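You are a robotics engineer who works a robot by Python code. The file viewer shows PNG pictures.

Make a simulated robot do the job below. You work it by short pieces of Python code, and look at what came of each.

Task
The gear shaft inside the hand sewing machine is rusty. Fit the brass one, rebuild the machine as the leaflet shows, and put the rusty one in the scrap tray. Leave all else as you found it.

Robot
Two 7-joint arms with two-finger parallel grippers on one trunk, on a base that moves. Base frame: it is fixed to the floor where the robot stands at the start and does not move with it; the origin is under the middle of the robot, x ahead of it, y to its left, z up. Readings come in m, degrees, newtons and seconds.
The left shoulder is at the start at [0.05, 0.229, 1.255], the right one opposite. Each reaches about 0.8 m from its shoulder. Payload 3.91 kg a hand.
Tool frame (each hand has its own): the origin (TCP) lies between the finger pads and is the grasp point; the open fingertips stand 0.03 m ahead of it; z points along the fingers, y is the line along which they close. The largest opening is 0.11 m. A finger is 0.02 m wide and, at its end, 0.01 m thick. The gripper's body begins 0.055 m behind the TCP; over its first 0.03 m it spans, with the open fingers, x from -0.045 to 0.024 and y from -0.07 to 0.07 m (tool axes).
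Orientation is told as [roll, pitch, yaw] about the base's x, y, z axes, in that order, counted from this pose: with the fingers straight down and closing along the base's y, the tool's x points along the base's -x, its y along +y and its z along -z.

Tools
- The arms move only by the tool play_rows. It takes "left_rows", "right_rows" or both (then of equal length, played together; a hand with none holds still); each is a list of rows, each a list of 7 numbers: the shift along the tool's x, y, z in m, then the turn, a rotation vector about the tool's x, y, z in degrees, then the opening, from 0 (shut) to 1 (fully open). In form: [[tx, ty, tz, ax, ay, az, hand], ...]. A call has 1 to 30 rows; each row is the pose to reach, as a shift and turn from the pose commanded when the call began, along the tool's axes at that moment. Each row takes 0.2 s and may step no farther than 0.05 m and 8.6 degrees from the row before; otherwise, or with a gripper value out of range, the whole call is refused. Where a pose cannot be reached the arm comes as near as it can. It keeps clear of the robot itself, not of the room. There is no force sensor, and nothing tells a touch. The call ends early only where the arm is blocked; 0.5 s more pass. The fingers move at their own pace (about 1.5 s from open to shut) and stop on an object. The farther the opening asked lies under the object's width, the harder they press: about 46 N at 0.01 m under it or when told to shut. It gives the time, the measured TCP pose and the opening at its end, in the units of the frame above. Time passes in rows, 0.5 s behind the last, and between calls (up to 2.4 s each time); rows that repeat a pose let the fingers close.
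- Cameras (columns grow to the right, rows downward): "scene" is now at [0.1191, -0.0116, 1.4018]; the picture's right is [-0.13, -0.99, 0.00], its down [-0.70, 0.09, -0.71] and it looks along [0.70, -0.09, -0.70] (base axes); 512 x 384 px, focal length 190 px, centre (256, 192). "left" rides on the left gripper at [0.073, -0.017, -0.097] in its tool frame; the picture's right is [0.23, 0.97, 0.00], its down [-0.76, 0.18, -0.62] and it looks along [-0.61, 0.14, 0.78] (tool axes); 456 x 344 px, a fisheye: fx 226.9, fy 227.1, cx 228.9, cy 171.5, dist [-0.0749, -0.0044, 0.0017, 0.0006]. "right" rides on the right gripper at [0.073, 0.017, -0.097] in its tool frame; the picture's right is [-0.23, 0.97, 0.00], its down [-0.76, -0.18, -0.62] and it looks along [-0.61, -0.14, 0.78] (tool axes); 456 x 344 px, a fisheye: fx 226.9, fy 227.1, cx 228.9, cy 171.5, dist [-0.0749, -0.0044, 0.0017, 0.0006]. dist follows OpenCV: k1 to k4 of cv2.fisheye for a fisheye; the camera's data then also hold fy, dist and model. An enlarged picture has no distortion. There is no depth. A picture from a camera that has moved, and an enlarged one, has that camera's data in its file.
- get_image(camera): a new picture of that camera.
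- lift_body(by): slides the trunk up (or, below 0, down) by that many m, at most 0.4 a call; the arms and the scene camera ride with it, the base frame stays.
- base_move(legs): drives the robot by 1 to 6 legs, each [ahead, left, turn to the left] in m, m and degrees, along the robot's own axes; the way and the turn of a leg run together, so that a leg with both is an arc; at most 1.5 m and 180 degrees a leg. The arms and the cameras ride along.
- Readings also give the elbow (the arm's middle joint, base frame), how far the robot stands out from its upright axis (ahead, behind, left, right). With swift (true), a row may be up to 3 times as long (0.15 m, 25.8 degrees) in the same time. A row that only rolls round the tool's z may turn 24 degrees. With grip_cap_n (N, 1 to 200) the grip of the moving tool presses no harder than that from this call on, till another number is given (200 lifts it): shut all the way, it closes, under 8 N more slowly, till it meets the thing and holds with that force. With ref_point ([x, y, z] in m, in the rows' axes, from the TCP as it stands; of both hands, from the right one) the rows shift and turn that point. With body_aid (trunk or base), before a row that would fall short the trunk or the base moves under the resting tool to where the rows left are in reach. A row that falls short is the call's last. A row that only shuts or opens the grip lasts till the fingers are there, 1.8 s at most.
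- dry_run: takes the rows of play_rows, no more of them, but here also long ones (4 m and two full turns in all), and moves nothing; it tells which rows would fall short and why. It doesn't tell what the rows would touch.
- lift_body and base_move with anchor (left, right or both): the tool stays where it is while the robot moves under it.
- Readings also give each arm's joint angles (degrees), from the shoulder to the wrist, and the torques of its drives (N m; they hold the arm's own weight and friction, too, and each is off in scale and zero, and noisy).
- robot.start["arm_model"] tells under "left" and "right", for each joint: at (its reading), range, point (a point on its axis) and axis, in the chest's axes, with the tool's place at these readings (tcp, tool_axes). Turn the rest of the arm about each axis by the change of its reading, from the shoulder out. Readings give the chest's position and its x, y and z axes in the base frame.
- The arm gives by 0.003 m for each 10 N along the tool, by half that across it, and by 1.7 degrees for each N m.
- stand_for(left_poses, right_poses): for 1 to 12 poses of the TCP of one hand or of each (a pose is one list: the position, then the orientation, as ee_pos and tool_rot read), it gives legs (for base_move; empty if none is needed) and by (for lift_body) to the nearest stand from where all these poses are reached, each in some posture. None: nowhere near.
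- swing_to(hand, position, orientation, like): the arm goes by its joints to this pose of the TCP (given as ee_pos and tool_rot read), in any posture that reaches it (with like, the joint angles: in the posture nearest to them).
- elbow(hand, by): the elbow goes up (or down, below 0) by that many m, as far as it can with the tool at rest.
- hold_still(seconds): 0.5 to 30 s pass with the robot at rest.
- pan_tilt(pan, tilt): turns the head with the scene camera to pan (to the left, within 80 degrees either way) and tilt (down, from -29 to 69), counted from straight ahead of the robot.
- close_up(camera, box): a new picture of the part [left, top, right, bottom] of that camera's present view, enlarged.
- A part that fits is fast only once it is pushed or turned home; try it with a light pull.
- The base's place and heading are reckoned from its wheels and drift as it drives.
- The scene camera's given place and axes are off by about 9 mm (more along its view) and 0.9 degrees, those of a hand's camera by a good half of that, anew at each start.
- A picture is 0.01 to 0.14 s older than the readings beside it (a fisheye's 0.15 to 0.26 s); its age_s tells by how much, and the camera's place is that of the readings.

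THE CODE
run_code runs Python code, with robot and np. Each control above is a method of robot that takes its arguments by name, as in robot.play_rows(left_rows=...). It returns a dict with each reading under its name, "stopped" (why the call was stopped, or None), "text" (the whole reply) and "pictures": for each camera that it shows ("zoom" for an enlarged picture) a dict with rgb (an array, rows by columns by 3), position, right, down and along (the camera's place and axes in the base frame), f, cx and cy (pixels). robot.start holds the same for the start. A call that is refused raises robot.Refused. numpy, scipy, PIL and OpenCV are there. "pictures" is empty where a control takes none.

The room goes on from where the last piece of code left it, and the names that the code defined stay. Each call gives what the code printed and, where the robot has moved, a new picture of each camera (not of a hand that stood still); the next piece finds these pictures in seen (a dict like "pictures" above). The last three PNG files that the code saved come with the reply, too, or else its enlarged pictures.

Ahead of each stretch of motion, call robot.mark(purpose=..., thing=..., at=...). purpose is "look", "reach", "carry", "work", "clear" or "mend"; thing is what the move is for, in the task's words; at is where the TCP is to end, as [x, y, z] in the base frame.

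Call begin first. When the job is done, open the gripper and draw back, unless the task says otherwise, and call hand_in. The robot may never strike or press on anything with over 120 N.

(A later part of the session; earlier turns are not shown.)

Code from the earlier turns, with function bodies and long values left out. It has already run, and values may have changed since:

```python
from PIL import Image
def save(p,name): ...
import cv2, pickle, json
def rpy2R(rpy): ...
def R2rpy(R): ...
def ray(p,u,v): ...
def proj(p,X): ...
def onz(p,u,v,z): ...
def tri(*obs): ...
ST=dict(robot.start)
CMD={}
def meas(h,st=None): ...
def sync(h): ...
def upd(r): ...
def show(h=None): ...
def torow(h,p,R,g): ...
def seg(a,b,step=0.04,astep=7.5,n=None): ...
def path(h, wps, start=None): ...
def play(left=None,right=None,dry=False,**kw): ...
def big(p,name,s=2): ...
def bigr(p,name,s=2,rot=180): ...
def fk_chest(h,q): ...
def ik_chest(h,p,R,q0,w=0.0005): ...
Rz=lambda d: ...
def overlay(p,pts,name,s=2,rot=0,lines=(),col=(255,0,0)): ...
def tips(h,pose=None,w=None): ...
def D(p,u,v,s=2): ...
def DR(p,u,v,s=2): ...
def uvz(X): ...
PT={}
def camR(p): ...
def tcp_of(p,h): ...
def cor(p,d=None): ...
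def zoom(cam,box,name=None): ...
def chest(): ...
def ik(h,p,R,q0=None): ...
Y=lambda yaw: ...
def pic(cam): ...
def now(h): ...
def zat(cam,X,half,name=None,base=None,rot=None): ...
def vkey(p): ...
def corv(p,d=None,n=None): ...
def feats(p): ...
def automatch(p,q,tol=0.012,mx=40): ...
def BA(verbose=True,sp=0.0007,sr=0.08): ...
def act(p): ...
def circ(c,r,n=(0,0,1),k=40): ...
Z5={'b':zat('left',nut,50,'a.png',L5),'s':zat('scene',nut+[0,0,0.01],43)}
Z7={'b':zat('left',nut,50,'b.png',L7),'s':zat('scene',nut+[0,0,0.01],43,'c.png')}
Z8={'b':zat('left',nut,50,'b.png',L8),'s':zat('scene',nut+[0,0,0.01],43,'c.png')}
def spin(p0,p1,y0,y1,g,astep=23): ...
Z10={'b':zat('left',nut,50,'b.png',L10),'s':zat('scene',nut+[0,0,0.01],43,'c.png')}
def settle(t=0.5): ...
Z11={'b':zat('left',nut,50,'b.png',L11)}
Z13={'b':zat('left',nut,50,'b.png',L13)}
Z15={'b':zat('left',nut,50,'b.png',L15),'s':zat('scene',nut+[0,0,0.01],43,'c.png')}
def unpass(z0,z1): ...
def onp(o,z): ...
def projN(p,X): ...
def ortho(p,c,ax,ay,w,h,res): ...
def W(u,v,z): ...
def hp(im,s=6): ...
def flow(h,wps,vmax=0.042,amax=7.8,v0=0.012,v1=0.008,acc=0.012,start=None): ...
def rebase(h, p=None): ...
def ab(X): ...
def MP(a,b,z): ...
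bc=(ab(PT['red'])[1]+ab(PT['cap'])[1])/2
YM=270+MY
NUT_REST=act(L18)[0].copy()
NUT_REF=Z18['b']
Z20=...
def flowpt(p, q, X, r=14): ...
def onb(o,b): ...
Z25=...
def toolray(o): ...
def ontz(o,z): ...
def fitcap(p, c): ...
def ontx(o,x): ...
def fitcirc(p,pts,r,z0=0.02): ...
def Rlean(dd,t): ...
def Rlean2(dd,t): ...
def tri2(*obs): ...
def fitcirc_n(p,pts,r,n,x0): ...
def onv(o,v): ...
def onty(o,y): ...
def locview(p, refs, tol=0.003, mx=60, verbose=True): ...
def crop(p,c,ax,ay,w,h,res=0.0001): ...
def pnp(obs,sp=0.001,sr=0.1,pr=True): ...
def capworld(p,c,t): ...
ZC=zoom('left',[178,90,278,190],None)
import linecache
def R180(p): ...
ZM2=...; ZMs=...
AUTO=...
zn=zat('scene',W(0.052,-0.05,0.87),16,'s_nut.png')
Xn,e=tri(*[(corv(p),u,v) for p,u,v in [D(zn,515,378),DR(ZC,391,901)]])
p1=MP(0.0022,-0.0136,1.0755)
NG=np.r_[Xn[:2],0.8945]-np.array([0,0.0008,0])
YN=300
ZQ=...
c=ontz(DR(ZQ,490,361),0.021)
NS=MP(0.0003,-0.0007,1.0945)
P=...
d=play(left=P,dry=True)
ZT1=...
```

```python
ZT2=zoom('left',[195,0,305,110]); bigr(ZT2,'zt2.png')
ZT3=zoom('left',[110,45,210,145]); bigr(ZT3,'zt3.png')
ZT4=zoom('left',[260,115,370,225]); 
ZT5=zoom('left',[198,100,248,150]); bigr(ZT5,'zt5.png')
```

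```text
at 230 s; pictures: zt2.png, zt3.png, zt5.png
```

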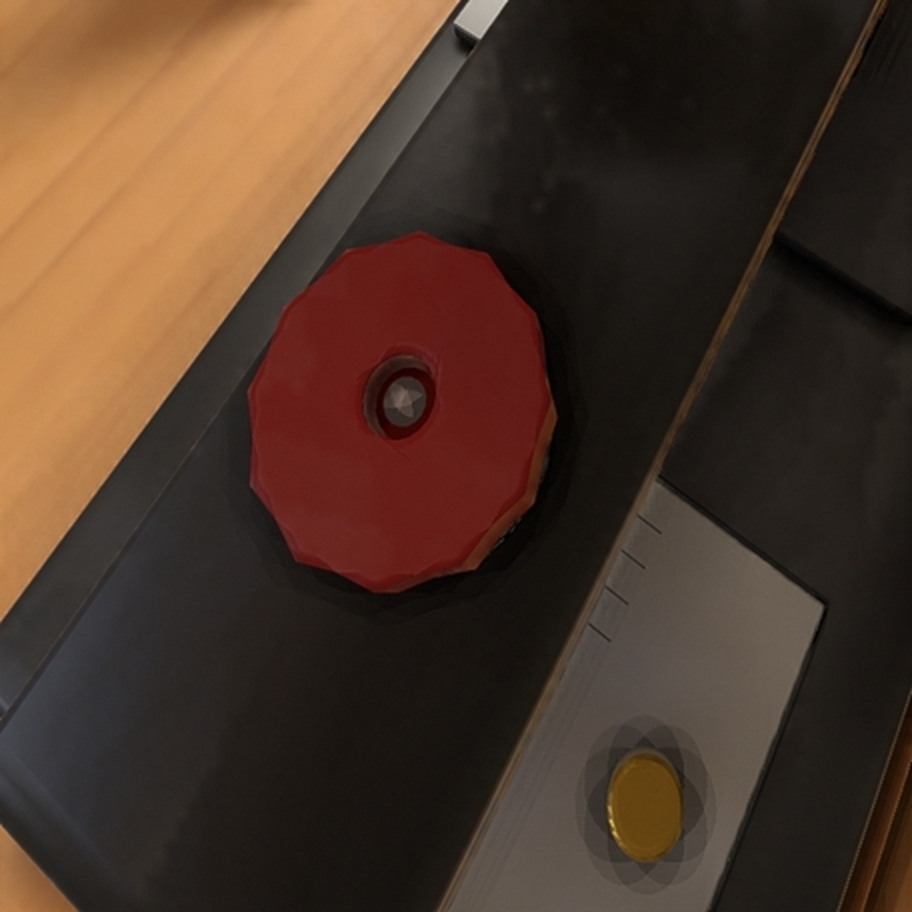

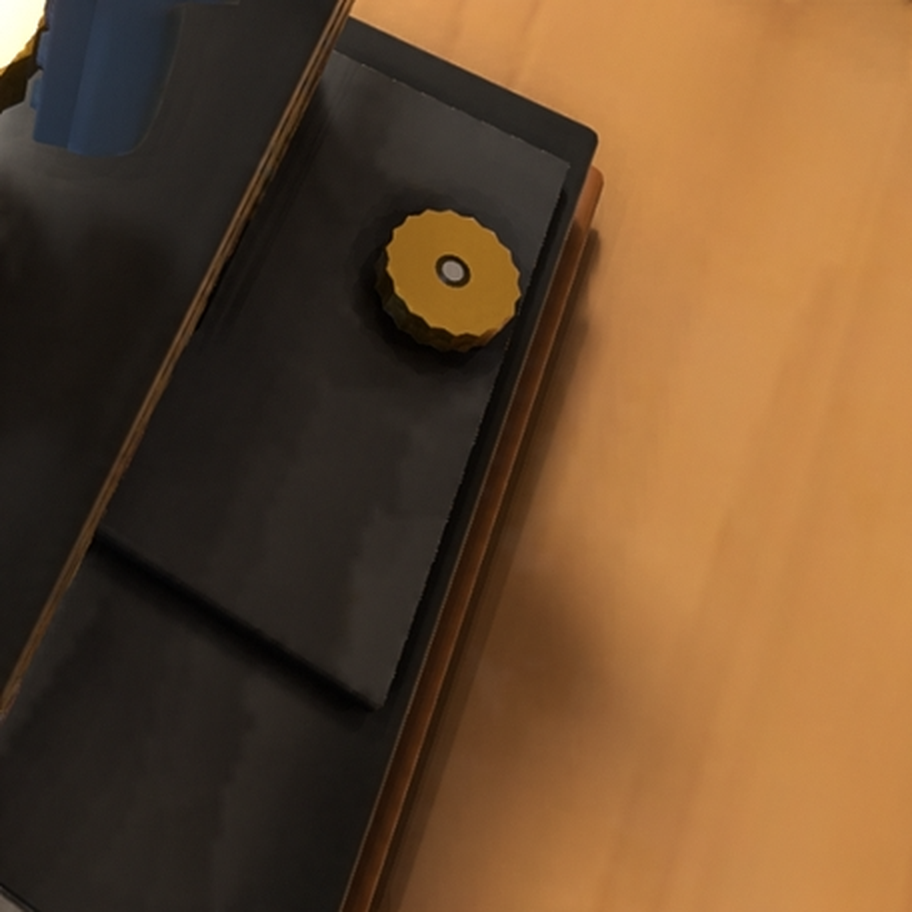

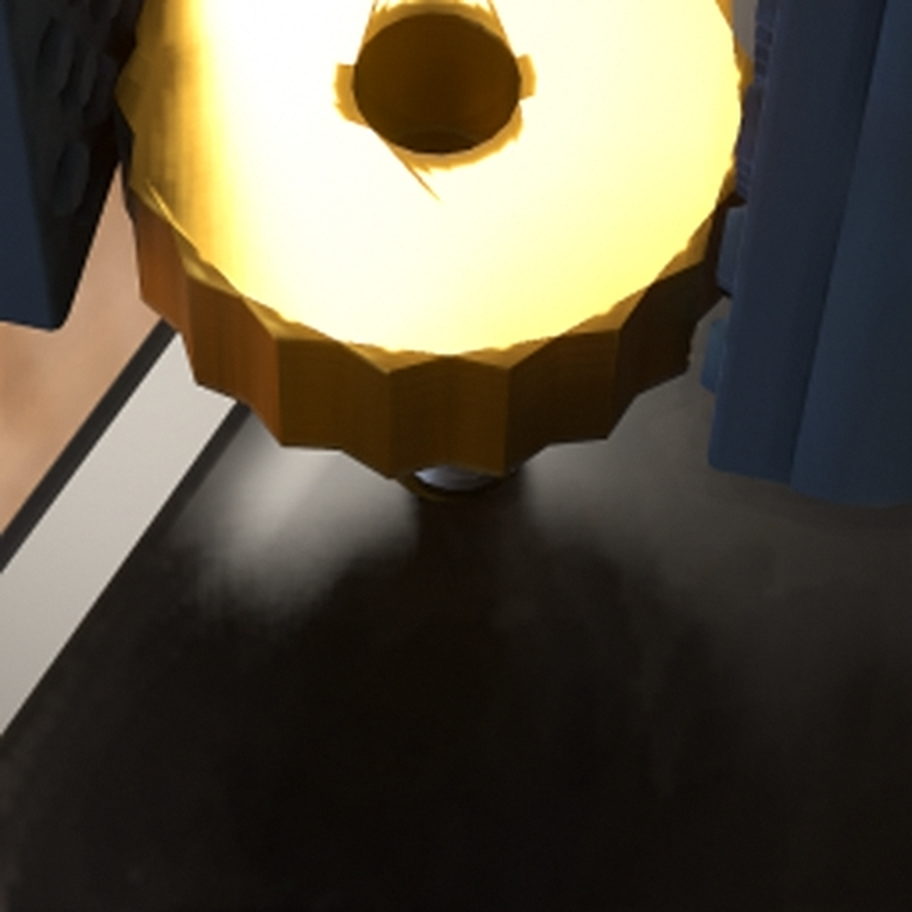

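```python
obs=[('red',DR(ZT2,399,396)),('npk',DR(ZT2,646,806)),('np2',DR(ZT2,826,604)),('bnut',DR(ZT3,452,271)),('fp1',DR(ZT3,382,706)),('fp2',DR(ZT3,569,165))]
for q in (Z20['c'],Z25['c'],ZMs,ZM2):
    for m in automatch(ZT4,q,tol=0.004,mx=8):
        # landmark from the other views
        best=None
        for o in AUTO:
            for x in o:
                if x[0] is q and np.hypot(x[1]-m[1][1],x[2]-m[1][2])<0.3: best=o
        if best: obs.append((tri(*[(corv(p),u,v) for p,u,v in best])[0],m[0]))
print(len(obs)); t=pnp(obs)
c=ontz(DR(ZT1,489,362),0.021); Xc=t[0]+t[1]@c; print('nut top',np.round(ab(Xc)*1000,1),'bottom',np.round(ab(Xc+t[1]@[0,0,0.0135])*1000,1),'stud',np.round(ab(PT['nut'])*1000,1))
# stud foot: front rim of the stud at the cover's top
for zc in (1.0595,1.0605):
    F=onp(DR(ZT5,456,491),zc); cam=corv(ZT5)['position']; dv=(F-cam)*[1,1,0]; dv/=np.linalg.norm(dv); print(zc,np.round(ab(F+0.003*dv)*1000,1))
print('cmd',np.round(ab(CMD['left'][0])*1000,1))
```

```text
21
pnp TCP [  -1.9    0.1 1112.7] [  0.2    0.05 -55.13] res [1.5 0.6 0.3 0.3 1.  2.3 0.8 0.8 1.5 1.1 0.9 0.9 0.8 0.4 0.6 0.2 0.3 0.2
 0.8 0.4 0.3]
nut top [  -2.1   -0.2 1091.7] bottom [  -2.1   -0.1 1078.2] stud [  -0.6   -0.5 1073.3]
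1.0595 [  -0.3   -0.6 1059.5]
1.0605 [  -0.8   -0.8 1060.5]
cmd [   0.3   -0.7 1113. ]
at 230 s; pictures: none, as the robot has not moved
```

```python
NS=MP(0.0018,-0.0012,1.0945)
robot.mark(purpose='carry',thing='thumb nut of the top cover',at=[float(x) for x in NS+[0,0,0.006]])
r=play(left=[(NS+[0,0,z],Y(305),0.0) for z in (0.0165,0.0135)]); settle()
LU=now('left'); ZU2=zoom('left',[195,0,305,110]); bigr(ZU2,'zu2.png')
ZU3=zoom('left',[110,45,210,145]); bigr(ZU3,'zu3.png')
ZU4=zoom('left',[260,115,370,225]); 
ZU5=zoom('left',[198,100,248,150]); bigr(ZU5,'zu5.png')
def track(p,q,o,r=12,R_=30):
    g1=cv2.cvtColor(np.asarray(p['rgb']).astype(np.uint8),cv2.COLOR_RGB2GRAY); g2=cv2.cvtColor(np.asarray(q['rgb']).astype(np.uint8),cv2.COLOR_RGB2GRAY)
    u,v=o[1],o[2]; k=4
    M=np.array([[1/k,0,u-r],[0,1/k,v-r]]); T=cv2.warpAffine(g1,M,(2*r*k+1,2*r*k+1),flags=cv2.WARP_INVERSE_MAP|cv2.INTER_CUBIC,borderMode=cv2.BORDER_REPLICATE)
    Q=r+R_; M=np.array([[1/k,0,u-Q],[0,1/k,v-Q]]); I=cv2.warpAffine(g2,M,(2*Q*k+1,2*Q*k+1),flags=cv2.WARP_INVERSE_MAP|cv2.INTER_CUBIC,borderMode=cv2.BORDER_REPLICATE)
    c=cv2.matchTemplate(I,T,cv2.TM_CCOEFF_NORMED); _,mx,_,l=cv2.minMaxLoc(c)
    return (q,u+l[0]/k-R_,v+l[1]/k-R_),mx
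mp={id(ZT2):ZU2,id(ZT3):ZU3,id(ZT4):ZU4}; obs2=[]
for k,o in obs:
    o2,mx=track(o[0],mp[id(o[0])],o,r=(22 if k is 'red' or (isinstance(k,str) and k in('red','npk')) else 12))
    if mx>0.8: obs2.append((k,o2))
print(len(obs2)); t=pnp(obs2); Xc=t[0]+t[1]@c; print('nut bottom',np.round(ab(Xc+t[1]@[0,0,0.0135])*1000,1))
```

```text
code133:17: SyntaxWarning: "is" with 'str' literal. Did you mean "=="?
  o2,mx=track(o[0],mp[id(o[0])],o,r=(22 if k is 'red' or (isinstance(k,str) and k in('red','npk')) else 12))
left camTCP [0.5977 0.0916 1.1074] [  0.18  -0.11 -55.21] -cmd mm [-0.59  3.   -0.6 ] deg [ 0.01 -0.21 -0.21] read-cam [ 0.9 -0.9  1.2] w 0.0249 q [101.6, 48.5, -100.1, 97.6, -82.7, 87.5, 161.4] tq [12.9, -0.39, 5.56, -1.08, -0.02, 0.06, -0.01]
20
pnp TCP [  -0.3   -0.7 1108.1] [  0.25   0.07 -55.12] res [1.1 0.4 0.4 0.3 1.3 2.2 0.7 0.7 1.3 1.  0.8 0.8 0.7 0.7 0.2 0.3 0.2 0.6
 0.4 0.3]
nut bottom [  -0.6   -0.9 1073.6]
at 232 s; pictures: scene, left, zu2.png, zu3.png, zu5.png
```

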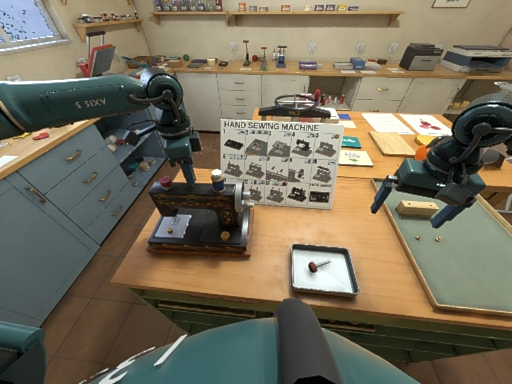

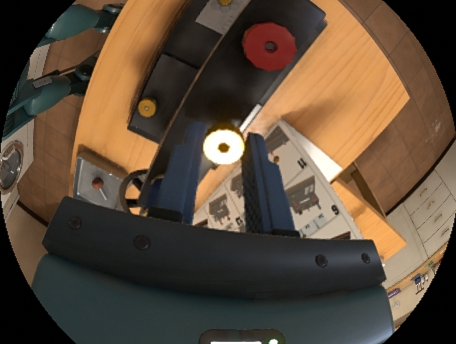

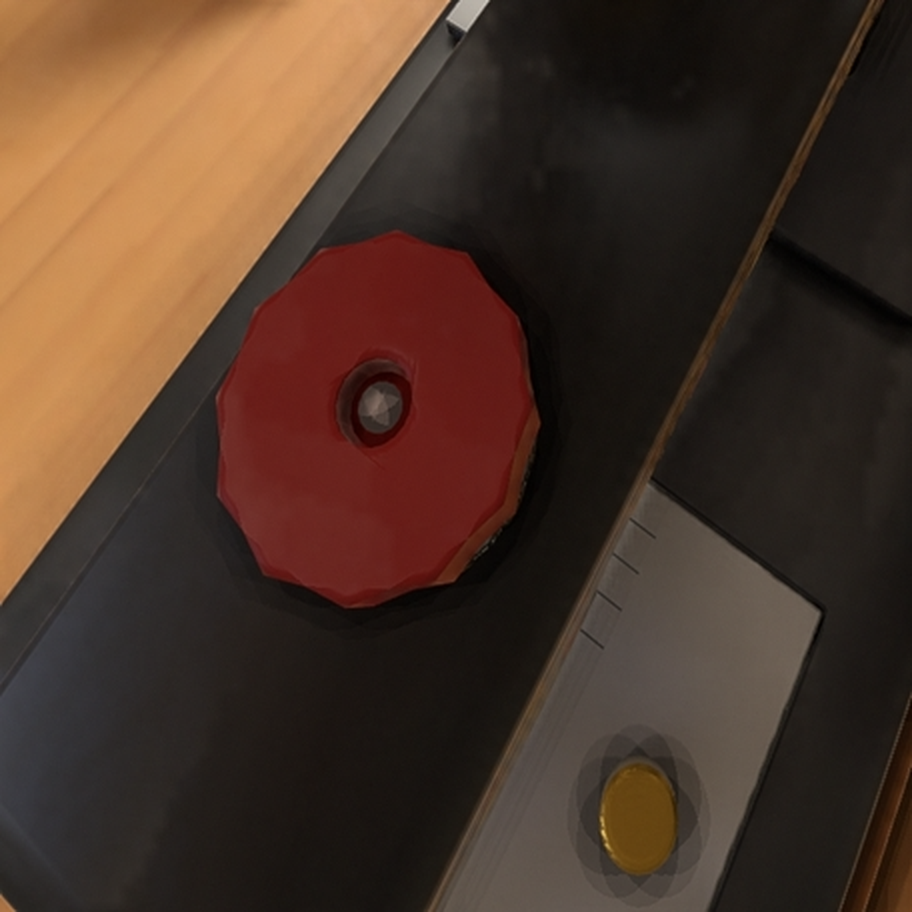

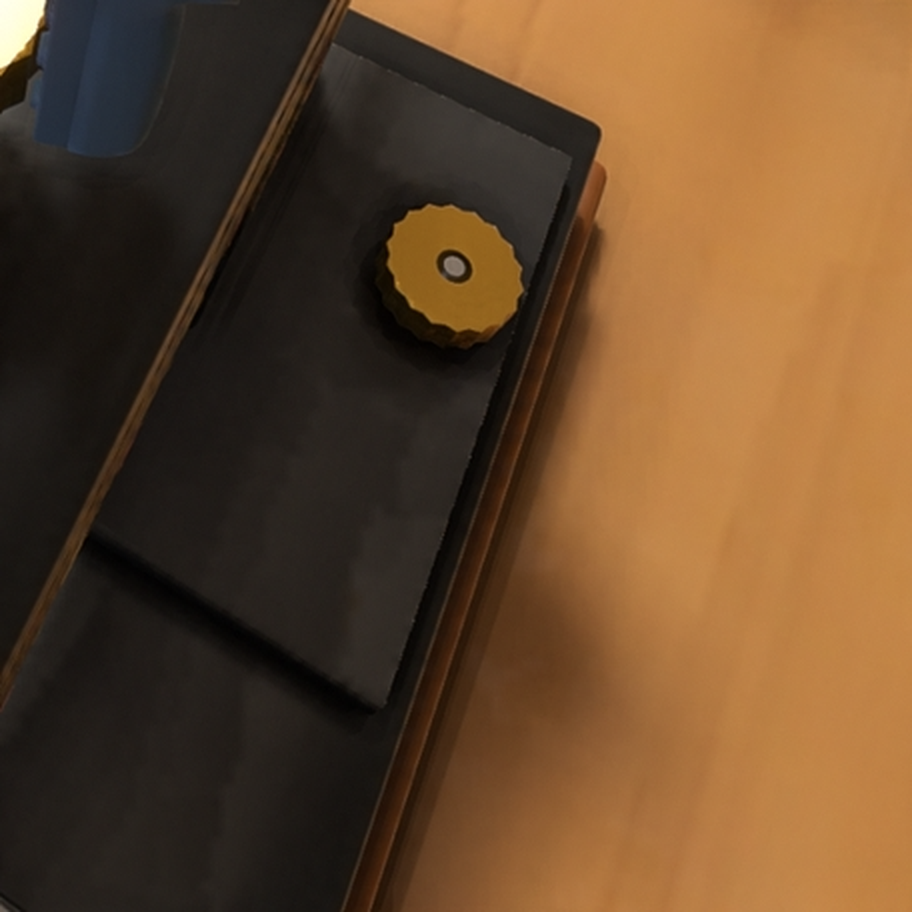

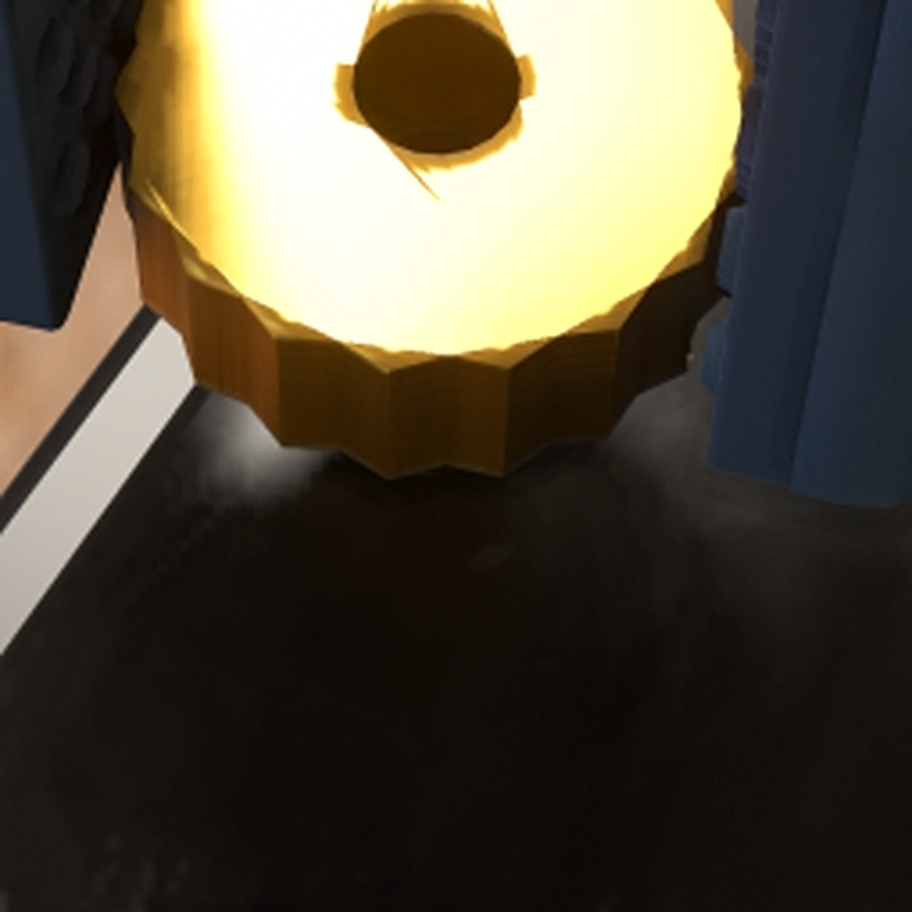

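```python
NS=MP(0.0016,-0.0010,1.0945)
robot.mark(purpose='carry',thing='thumb nut of the top cover',at=[float(x) for x in NS+[0,0,0.004]])
r=play(left=[(NS+[0,0,z],Y(305),0.0) for z in (0.011,0.008,0.0055,0.0035)]); settle()
LV=now('left'); ZV=zoom('left',[198,115,252,169]); bigr(ZV,'zv.png')
def nutpose(show=True):
    q2=zoom('left',[195,0,305,110]); q3=zoom('left',[110,45,210,145]); q4=zoom('left',[260,115,370,225])
    mp={id(ZU2):q2,id(ZU3):q3,id(ZU4):q4}; o3=[]
    for k,o in obs2:
        o2,mx=track(o[0],mp[id(o[0])],o,r=(22 if (isinstance(k,str) and k in('red','npk')) else 12),R_=45)
        if mx>0.8: o3.append((k,o2))
    return pnp(o3)
t=nutpose()
ZVs=zat('scene',MP(0.0,0,1.07),22,'zvs.png')
```

```text
left camTCP [0.5984 0.0916 1.0984] [  0.13  -0.15 -55.12] -cmd mm [0.01 2.74 0.43] deg [-0.05 -0.19 -0.12] read-cam [0.3 0.1 1.8] w 0.0249 q [100.6, 48.5, -100.4, 97.6, -83.4, 86.6, 161.5] tq [12.1, -0.74, 4.67, -0.69, 0.16, -0.15, -0.02]
pnp TCP [  -0.3   -0.6 1099.4] [  0.2    0.06 -55.12] res [ 0.7  0.2  0.5  0.1  1.5  2.3  0.8  0.8 36.8  1.1  0.4  0.4  0.5  0.5
  0.2  0.4  0.2  0.7  0.2  0.5]
at 233 s; pictures: scene, left, zv.png, zvs.png
```

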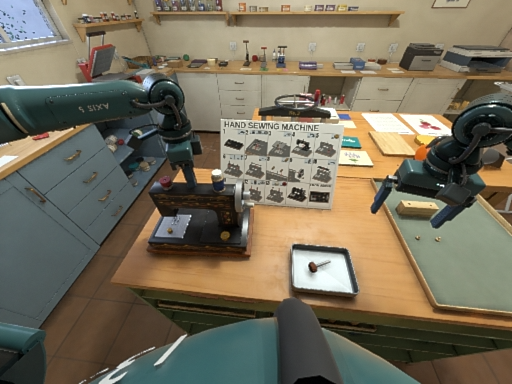

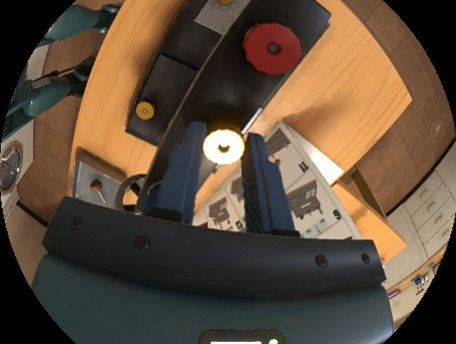

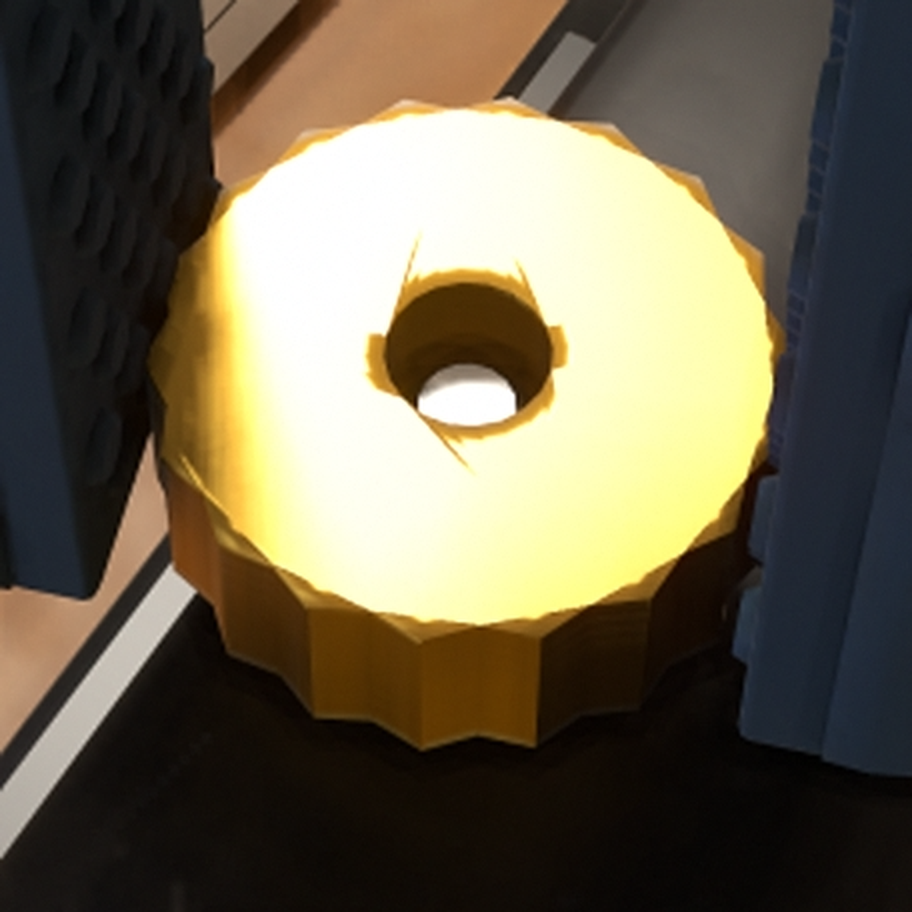

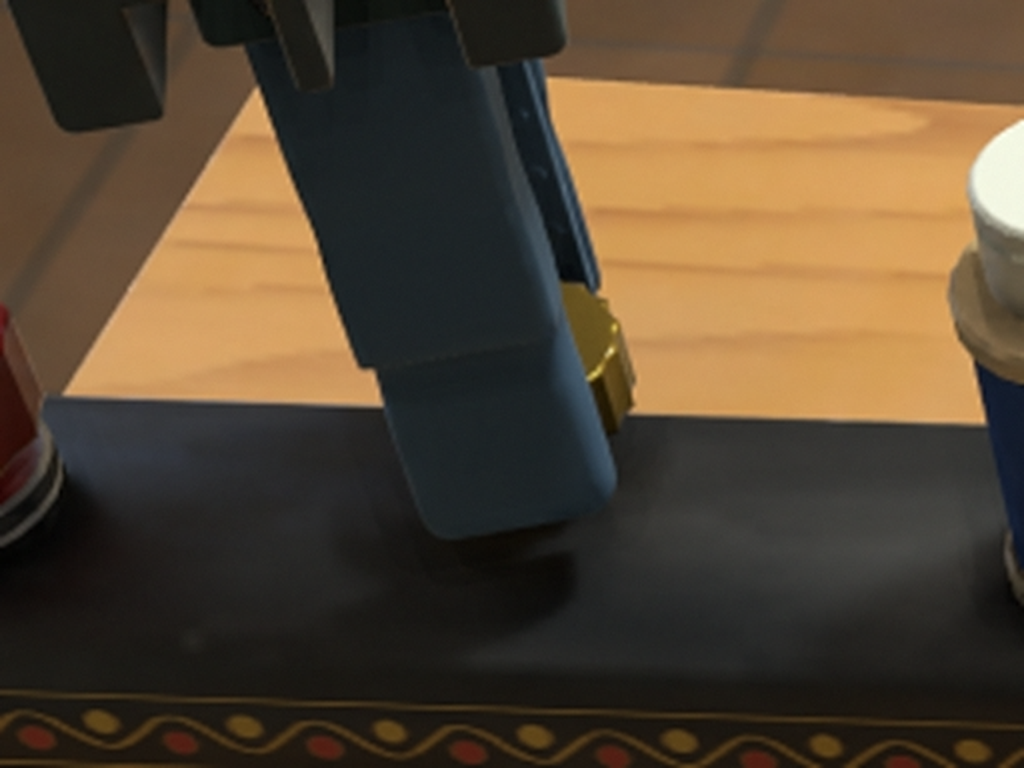

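```python
def depth(p,hole,tip):
    # stud tip below the nut's top, from the hole centre and the tip centre (display px)
    h=ontz(DR(p,*hole),0.021); o,d=toolray(DR(p,*tip)); k=((h-o)[:2]@d[:2])/(d[:2]@d[:2]); return (o+k*d-h)*1000
print(depth(ZV,(469,356),(467,402)))
robot.mark(purpose='work',thing='thumb nut of the top cover',at=[float(x) for x in NS+[0,0,0.002]])
r=play(left=spin(NS+[0,0,0.0030],NS+[0,0,0.0015],305,-15,0.0,astep=20)); settle()
LW=now('left'); ZW=zoom('left',[198,115,252,169]); bigr(ZW,'zw.png'); ZWs=zat('scene',MP(0.0,0,1.07),22,'zws.png')
```

```text
[0.0077 0.038  3.402 ]
left camTCP [0.599  0.0913 1.0974] [ -0.26  -0.24 -15.27] -cmd mm [0.6  2.42 1.43] deg [-0.32 -0.16 -0.27] read-cam [-1.   0.3  0.8] w 0.025 q [94.4, 49.0, -92.1, 97.5, -86.8, 90.5, -158.3] tq [11.16, -0.05, 4.4, -0.24, 0.09, -0.1, 0.01]
at 237 s; pictures: scene, left, zw.png, zws.png
```

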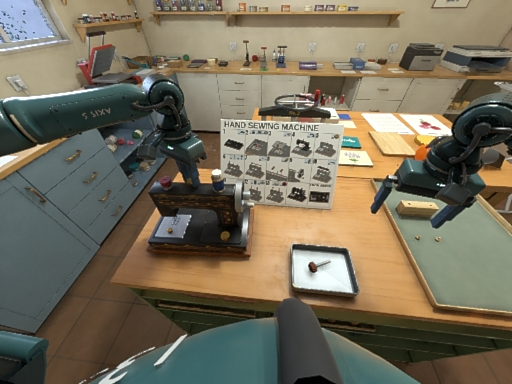

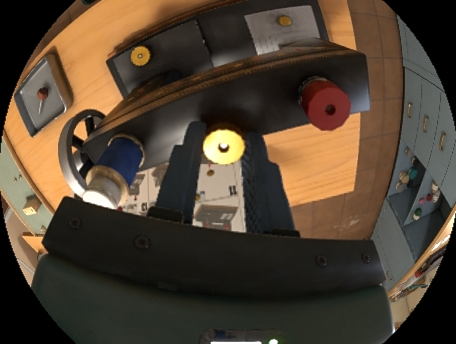

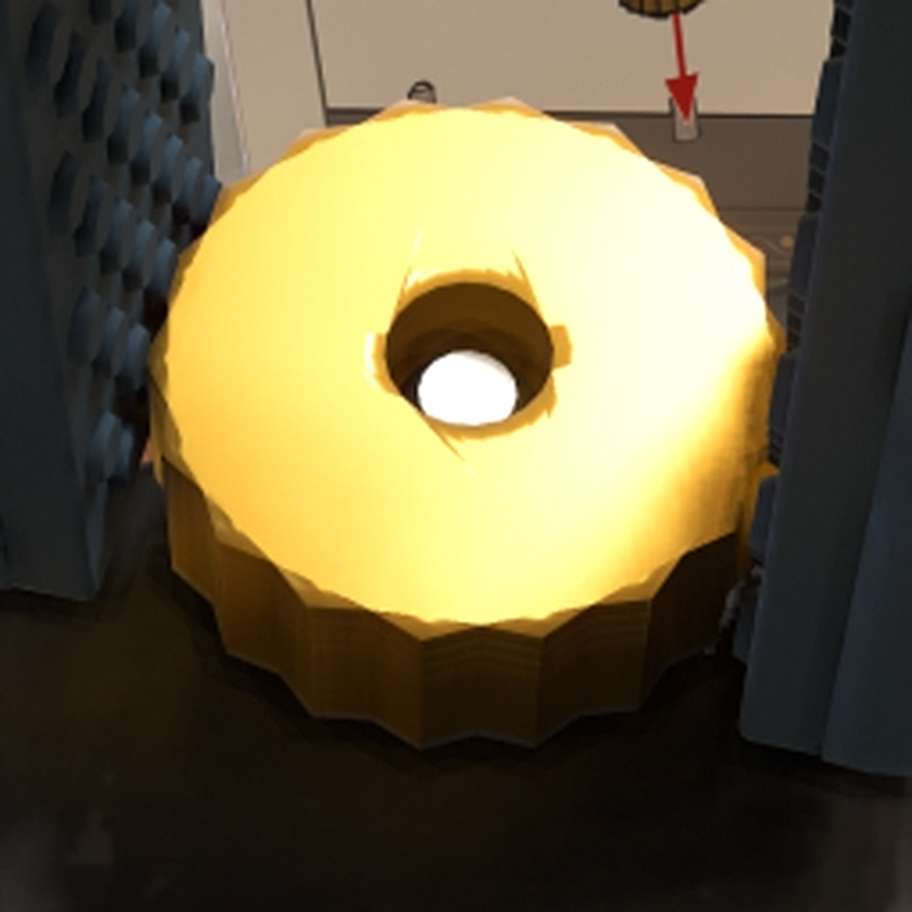

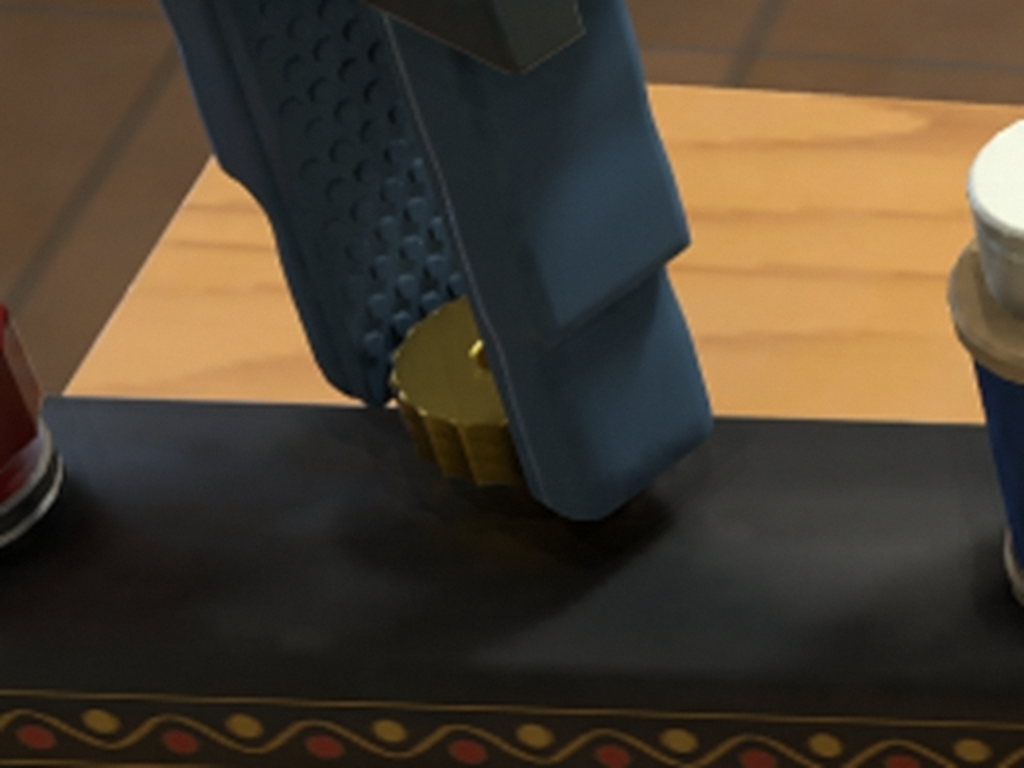

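```python
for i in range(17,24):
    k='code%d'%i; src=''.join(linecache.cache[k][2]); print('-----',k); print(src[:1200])
ims=[]
for n in range(4,17):
    z=globals()['Z%d'%n]
    if 'b' in z and z['b']['cam']=='left':
        p=z['b']; t_=tcp_of(p,'left'); u,v=proj(cor(p),t_[0]+t_[1]@[0,0,0.023]); H_=p['rgb'].shape[0]
        s=p['f']/1000*1.0
        im=Image.fromarray(np.asarray(p['rgb']).astype(np.uint8)).crop((u-130*s,v-130*s,u+130*s,v+130*s)).resize((340,340),Image.LANCZOS).rotate(180)
        a_=np.array(im); cv2.putText(a_,str(n),(5,25),0,1,(255,255,255),2); ims.append(a_)
while len(ims)%4: ims.append(ims[0]*0)
Image.fromarray(np.vstack([np.hstack(ims[i:i+4]) for i in range(0,len(ims),4)])).save('cmp.png')
```

```text
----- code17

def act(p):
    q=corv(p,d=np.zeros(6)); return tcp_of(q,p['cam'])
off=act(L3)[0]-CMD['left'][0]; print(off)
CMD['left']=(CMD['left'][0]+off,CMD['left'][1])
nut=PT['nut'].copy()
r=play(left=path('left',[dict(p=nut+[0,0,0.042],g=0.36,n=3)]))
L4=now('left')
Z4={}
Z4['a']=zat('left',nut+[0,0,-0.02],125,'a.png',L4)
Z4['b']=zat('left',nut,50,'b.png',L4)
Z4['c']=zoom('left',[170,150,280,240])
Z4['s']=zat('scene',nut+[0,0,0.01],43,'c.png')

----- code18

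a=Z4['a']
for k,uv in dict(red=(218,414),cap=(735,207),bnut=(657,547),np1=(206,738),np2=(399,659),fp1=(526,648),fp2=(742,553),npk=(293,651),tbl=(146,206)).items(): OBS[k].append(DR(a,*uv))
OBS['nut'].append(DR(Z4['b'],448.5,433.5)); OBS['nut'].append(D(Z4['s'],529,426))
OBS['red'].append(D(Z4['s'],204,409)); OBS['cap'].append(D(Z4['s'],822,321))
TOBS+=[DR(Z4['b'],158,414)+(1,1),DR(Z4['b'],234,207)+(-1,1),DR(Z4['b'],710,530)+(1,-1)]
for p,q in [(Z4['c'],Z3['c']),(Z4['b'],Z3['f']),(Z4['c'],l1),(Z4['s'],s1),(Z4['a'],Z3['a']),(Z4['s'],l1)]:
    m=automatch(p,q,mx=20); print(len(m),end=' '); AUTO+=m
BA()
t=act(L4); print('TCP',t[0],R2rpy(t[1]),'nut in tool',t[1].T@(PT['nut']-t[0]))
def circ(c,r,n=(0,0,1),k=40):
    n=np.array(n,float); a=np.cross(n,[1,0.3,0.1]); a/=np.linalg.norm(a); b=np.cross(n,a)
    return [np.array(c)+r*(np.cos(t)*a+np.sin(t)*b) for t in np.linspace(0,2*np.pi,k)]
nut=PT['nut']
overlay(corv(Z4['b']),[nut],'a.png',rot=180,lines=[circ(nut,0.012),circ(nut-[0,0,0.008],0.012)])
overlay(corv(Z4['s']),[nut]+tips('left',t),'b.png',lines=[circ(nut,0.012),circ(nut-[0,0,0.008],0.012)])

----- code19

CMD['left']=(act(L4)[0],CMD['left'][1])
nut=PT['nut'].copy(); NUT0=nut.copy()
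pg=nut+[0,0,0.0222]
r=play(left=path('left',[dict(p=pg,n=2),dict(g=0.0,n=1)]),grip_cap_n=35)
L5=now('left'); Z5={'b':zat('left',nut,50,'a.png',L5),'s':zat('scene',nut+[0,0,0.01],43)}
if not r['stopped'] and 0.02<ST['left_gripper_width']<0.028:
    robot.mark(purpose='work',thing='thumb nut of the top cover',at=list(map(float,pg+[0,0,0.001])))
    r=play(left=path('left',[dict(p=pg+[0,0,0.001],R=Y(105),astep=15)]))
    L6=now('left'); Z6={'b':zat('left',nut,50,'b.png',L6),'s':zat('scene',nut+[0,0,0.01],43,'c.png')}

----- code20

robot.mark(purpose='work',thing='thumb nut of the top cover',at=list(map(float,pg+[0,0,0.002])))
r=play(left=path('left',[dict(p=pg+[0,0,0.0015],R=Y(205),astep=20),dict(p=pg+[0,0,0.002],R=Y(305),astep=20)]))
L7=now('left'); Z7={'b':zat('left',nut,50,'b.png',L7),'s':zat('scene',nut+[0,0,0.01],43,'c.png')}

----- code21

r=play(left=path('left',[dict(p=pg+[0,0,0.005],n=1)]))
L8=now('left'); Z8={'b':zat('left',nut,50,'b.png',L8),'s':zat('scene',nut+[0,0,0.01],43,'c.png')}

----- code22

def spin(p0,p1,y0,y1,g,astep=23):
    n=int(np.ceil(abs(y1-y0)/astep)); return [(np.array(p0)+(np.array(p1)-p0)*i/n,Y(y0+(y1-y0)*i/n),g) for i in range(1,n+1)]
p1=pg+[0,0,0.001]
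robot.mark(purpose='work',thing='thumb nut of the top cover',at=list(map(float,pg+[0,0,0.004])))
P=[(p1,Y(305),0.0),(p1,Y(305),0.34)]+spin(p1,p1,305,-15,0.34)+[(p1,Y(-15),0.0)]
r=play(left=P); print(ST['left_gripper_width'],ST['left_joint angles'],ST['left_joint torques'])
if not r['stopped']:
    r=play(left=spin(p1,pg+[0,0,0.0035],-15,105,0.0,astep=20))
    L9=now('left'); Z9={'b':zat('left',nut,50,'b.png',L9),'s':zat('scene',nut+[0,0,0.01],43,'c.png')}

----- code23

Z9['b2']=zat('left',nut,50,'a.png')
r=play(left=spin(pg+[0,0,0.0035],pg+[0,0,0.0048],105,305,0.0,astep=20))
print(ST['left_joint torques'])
at 237 s; pictures: cmp.png
```

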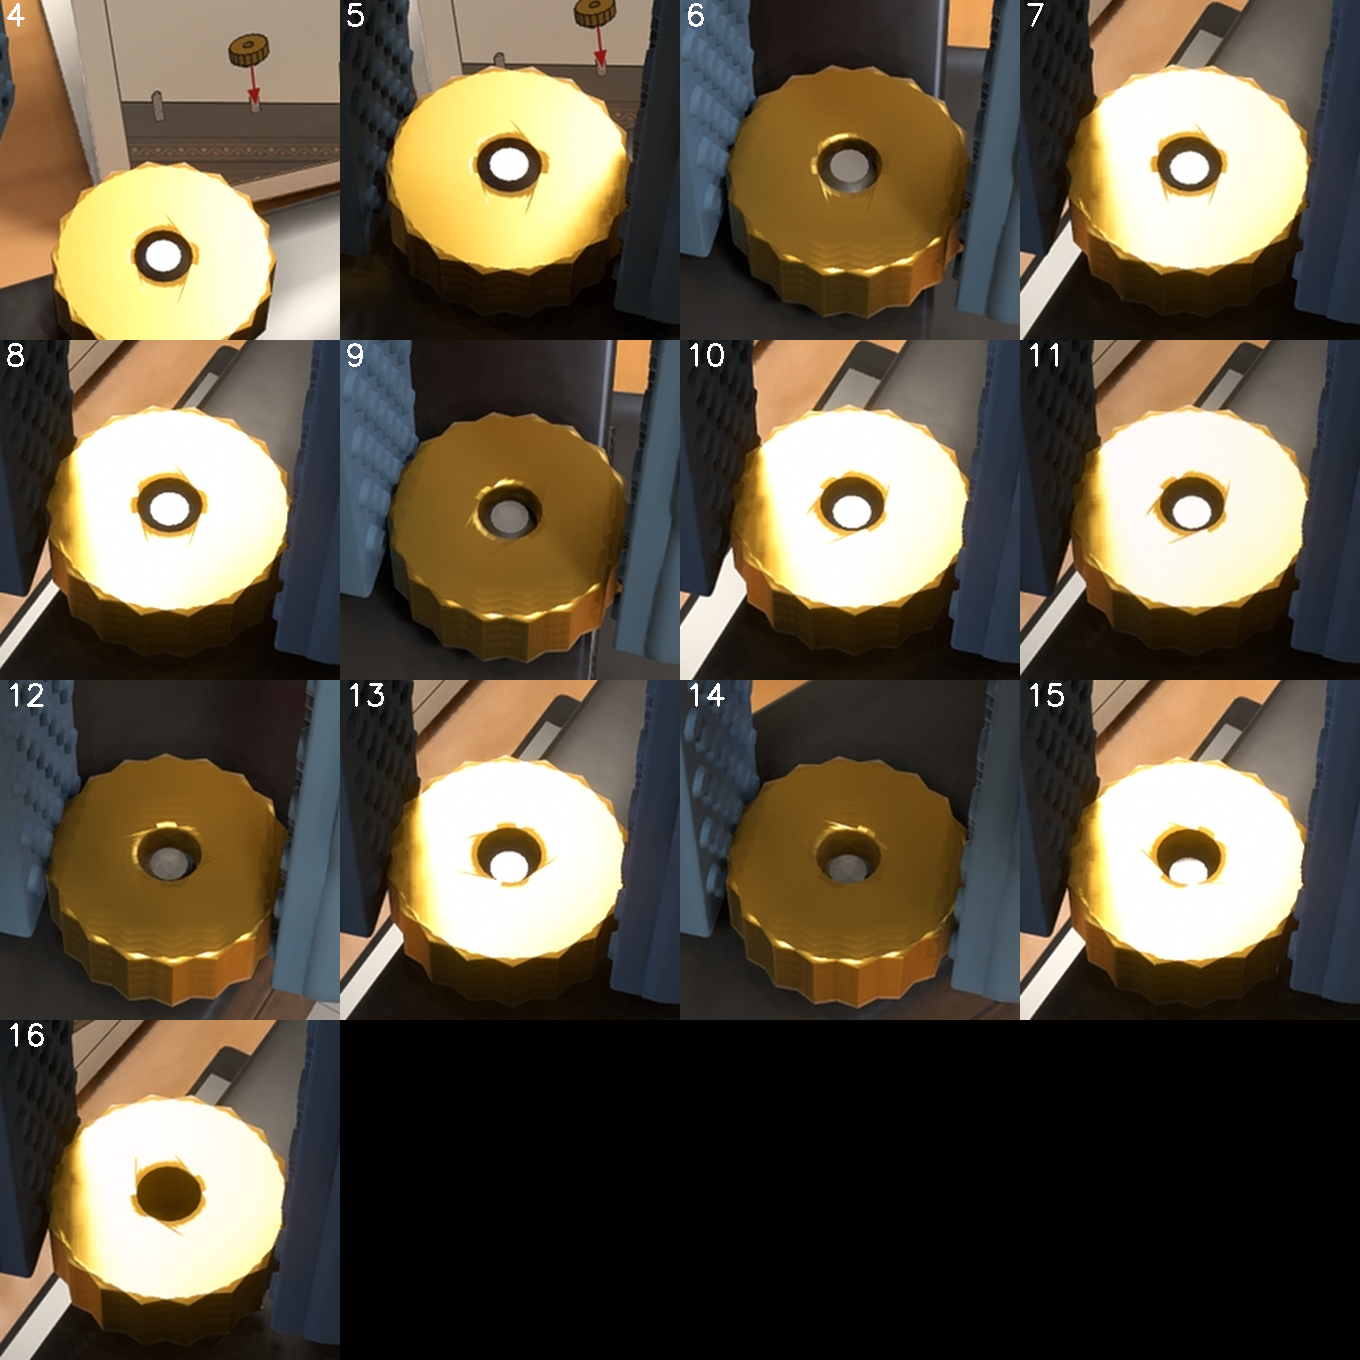

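```python
def onpass(z0,z1,y1=-15):
    p1=NS+[0,0,z0]; ya=-15
    robot.mark(purpose='work',thing='thumb nut of the top cover',at=[float(x) for x in NS+[0,0,z1]])
    P=[(p1,Y(ya),0.34)]+spin(p1,p1,ya,305,0.34)+[(p1,Y(305),0.0)]
    r=play(left=P); print('grip',ST['left_gripper_width'],ST['left_joint torques'])
    if not r['stopped'] and 0.023<ST['left_gripper_width']<0.027:
        r=play(left=spin(p1-[0,0,0.0007],NS+[0,0,z1],305,y1,0.0,astep=20))
    return r
r=onpass(0.0022,0.0003)
LX=now('left'); ZX=zoom('left',[198,115,252,169]); bigr(ZX,'zx.png')
```

```text
grip 0.0249 [13.03, 0.18, 5.32, -0.24, 0.47, 0.41, 0.01]
left camTCP [0.5983 0.0922 1.0962] [ -0.01  -0.02 -15.21] -cmd mm [-0.13  3.31  1.43] deg [-0.02 -0.02 -0.21] read-cam [ 0.9 -1.1  1.3] w 0.0249 q [93.1, 48.9, -92.2, 97.6, -88.0, 89.9, -158.1] tq [11.62, 0.31, 5.06, -0.12, 0.11, -0.09, -0.04]
at 246 s; pictures: scene, zx.png
```

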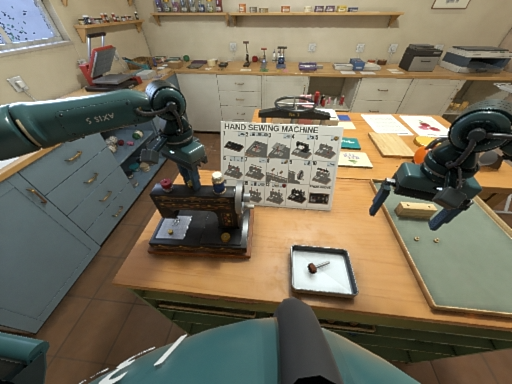

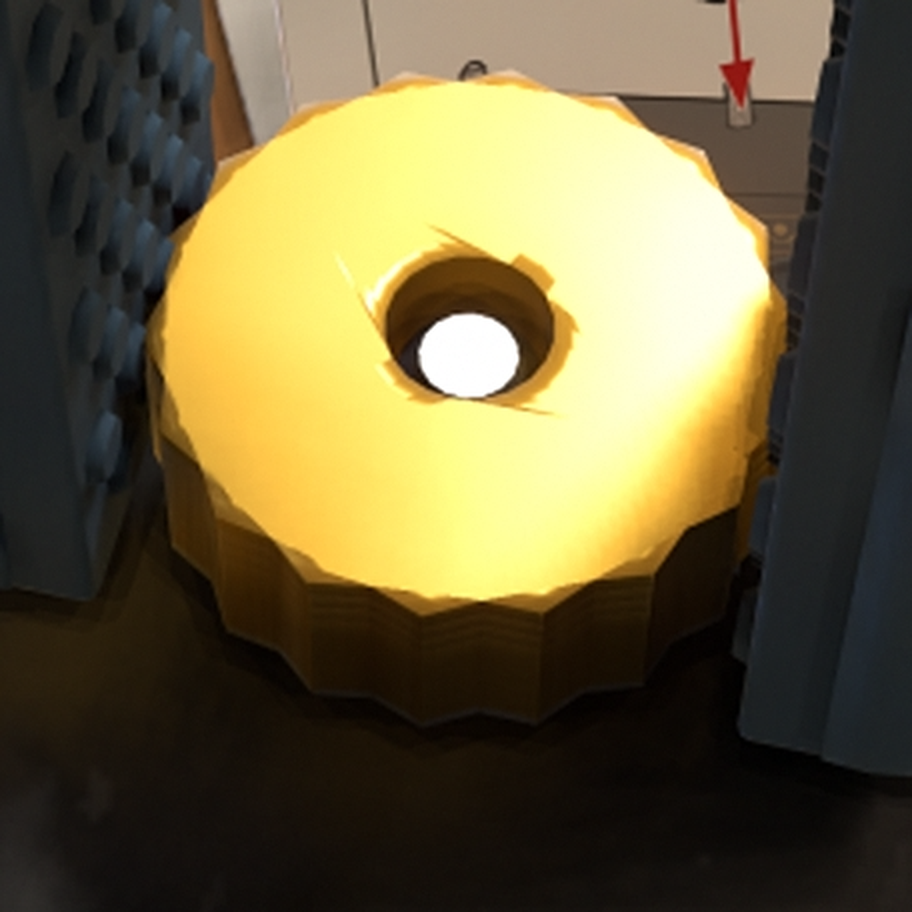

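```python
def tipdepth(p,z=0.022):
    im=np.asarray(p['rgb']).astype(float); t_=tcp_of(p,'left'); u,v=proj(cor(p),t_[0]+t_[1]@[0,0,z]); s=p['f']/1000
    mn=im.min(2); yy,xx=np.mgrid[:im.shape[0],:im.shape[1]]
    from scipy import ndimage as ni
    dark=(im.max(2)<130)&(np.hypot(xx-u,yy-v)<55*s); lab,n=ni.label(dark); k=np.argmax(ni.sum(dark,lab,range(1,n+1)))+1; ring=lab==k
    hull=cv2.convexHull(np.argwhere(ring)[:,::-1].astype(np.int32)); m=np.zeros(ring.shape,np.uint8); cv2.fillConvexPoly(m,hull,1)
    tip=(m>0)&(mn>190)
    ry,rx=np.where(m); ty,tx=np.where(tip)
    # far edges (bottom of the unrotated picture is the far side)
    wr=rx.max()-rx.min()+1; wt=tx.max()-tx.min()+1
    return (ry.max()-ty.max())/wr*6.75, wr/s, wt/s
for nm,p in [('5',Z5['b']),('7',Z7['b']),('8',Z8['b']),('10',Z10['b']),('11',Z11['b']),('13',Z13['b']),('15',Z15['b']),('V',ZV),('W',ZW),('X',ZX)]:
    print(nm,np.round(tipdepth(p),2))
```

```text
5 [ 1.12 49.66 28.97]
7 [ 1.58 48.69 29.01]
8 [ 1.58 48.76 29.05]
10 [ 2.05 47.85 28.08]
11 [ 2.01 48.89 28.08]
13 [ 2.44 48.95 28.12]
15 [ 3.23 48.04 28.2 ]
V [ 4.02 49.38 27.63]
W [ 2.89 49.38 28.8 ]
X [ 2.25 49.38 28.8 ]
at 246 s; pictures: none, as the robot has not moved
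```

```python
r=onpass(0.0018,-0.0002)
LY=now('left'); ZY=zoom('left',[198,115,252,169]); bigr(ZY,'zy.png'); print(tipdepth(ZY))
```

```text
grip 0.0245 [12.7, 0.31, 5.32, 0.03, 0.44, 0.33, 0.06]
left camTCP [0.5986 0.0921 1.0958] [ -0.15  -0.04 -15.1 ] -cmd mm [0.23 3.22 1.5 ] deg [-0.15  0.   -0.1 ] read-cam [-0.9 -1.6  1. ] w 0.0244 q [89.4, 48.9, -87.5, 97.6, -90.1, 92.0, -158.0] tq [10.89, 0.98, 4.35, 0.83, 0.41, 0.23, -0.06]
(np.float64(1.826470588235294), np.float64(49.967667979542654), np.float64(28.804890952912825))
at 254 s; pictures: scene, zy.png
```

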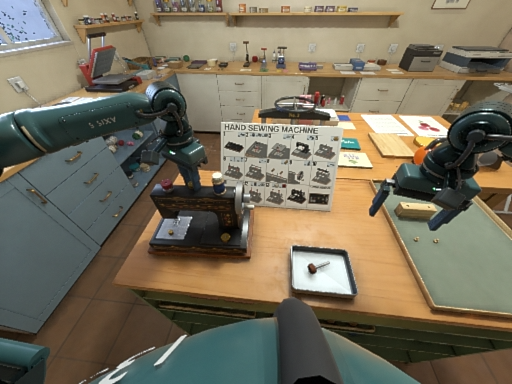

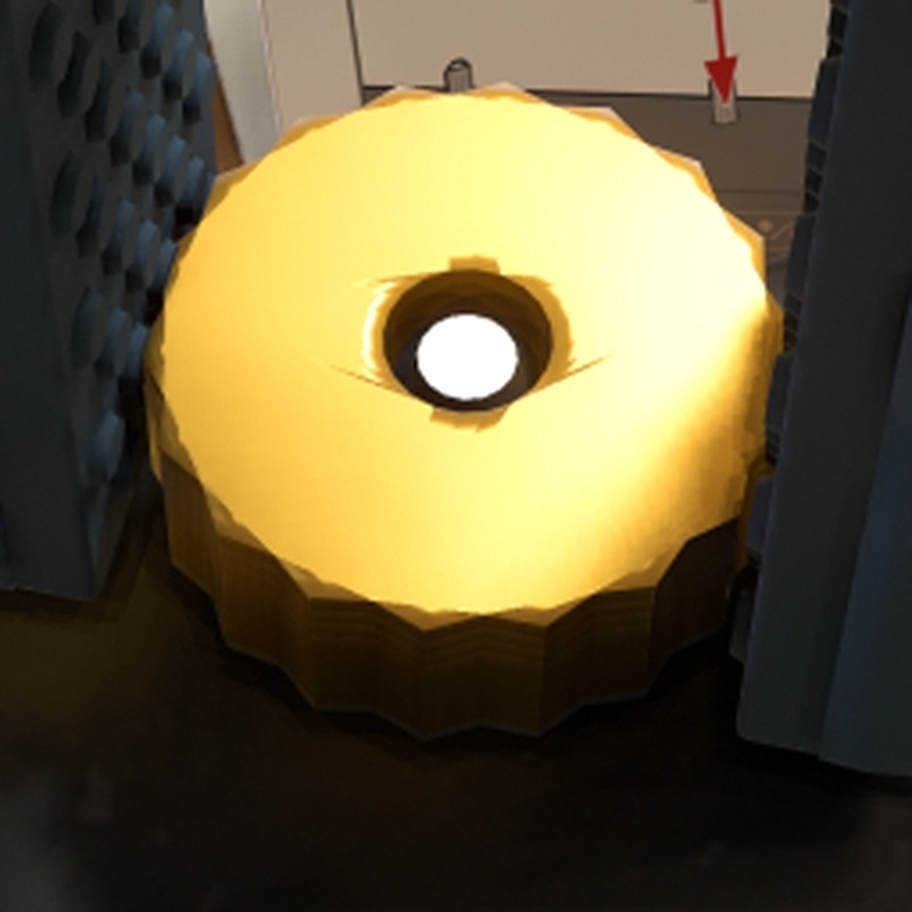

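```python
r=onpass(0.0008,-0.0011)
LZ=now('left'); ZZ=zoom('left',[198,115,252,169]); bigr(ZZ,'zz.png'); print(tipdepth(ZZ))
```

```text
grip 0.0244 [12.89, -0.27, 5.41, -0.38, -0.03, 0.09, 0.08]
left camTCP [0.5996 0.0907 1.0941] [ -0.15  -0.24 -15.05] -cmd mm [1.18 1.89 0.67] deg [-0.21 -0.2  -0.05] read-cam [-0.1  1.1  0.4] w 0.0239 q [89.2, 48.9, -88.4, 97.7, -90.4, 90.7, -158.0] tq [11.32, 0.88, 4.3, 0.54, 0.35, 0.33, 0.02]
(np.float64(1.3660714285714286), np.float64(49.37981306213627), np.float64(29.392745870319207))
at 262 s; pictures: scene, zz.png
```

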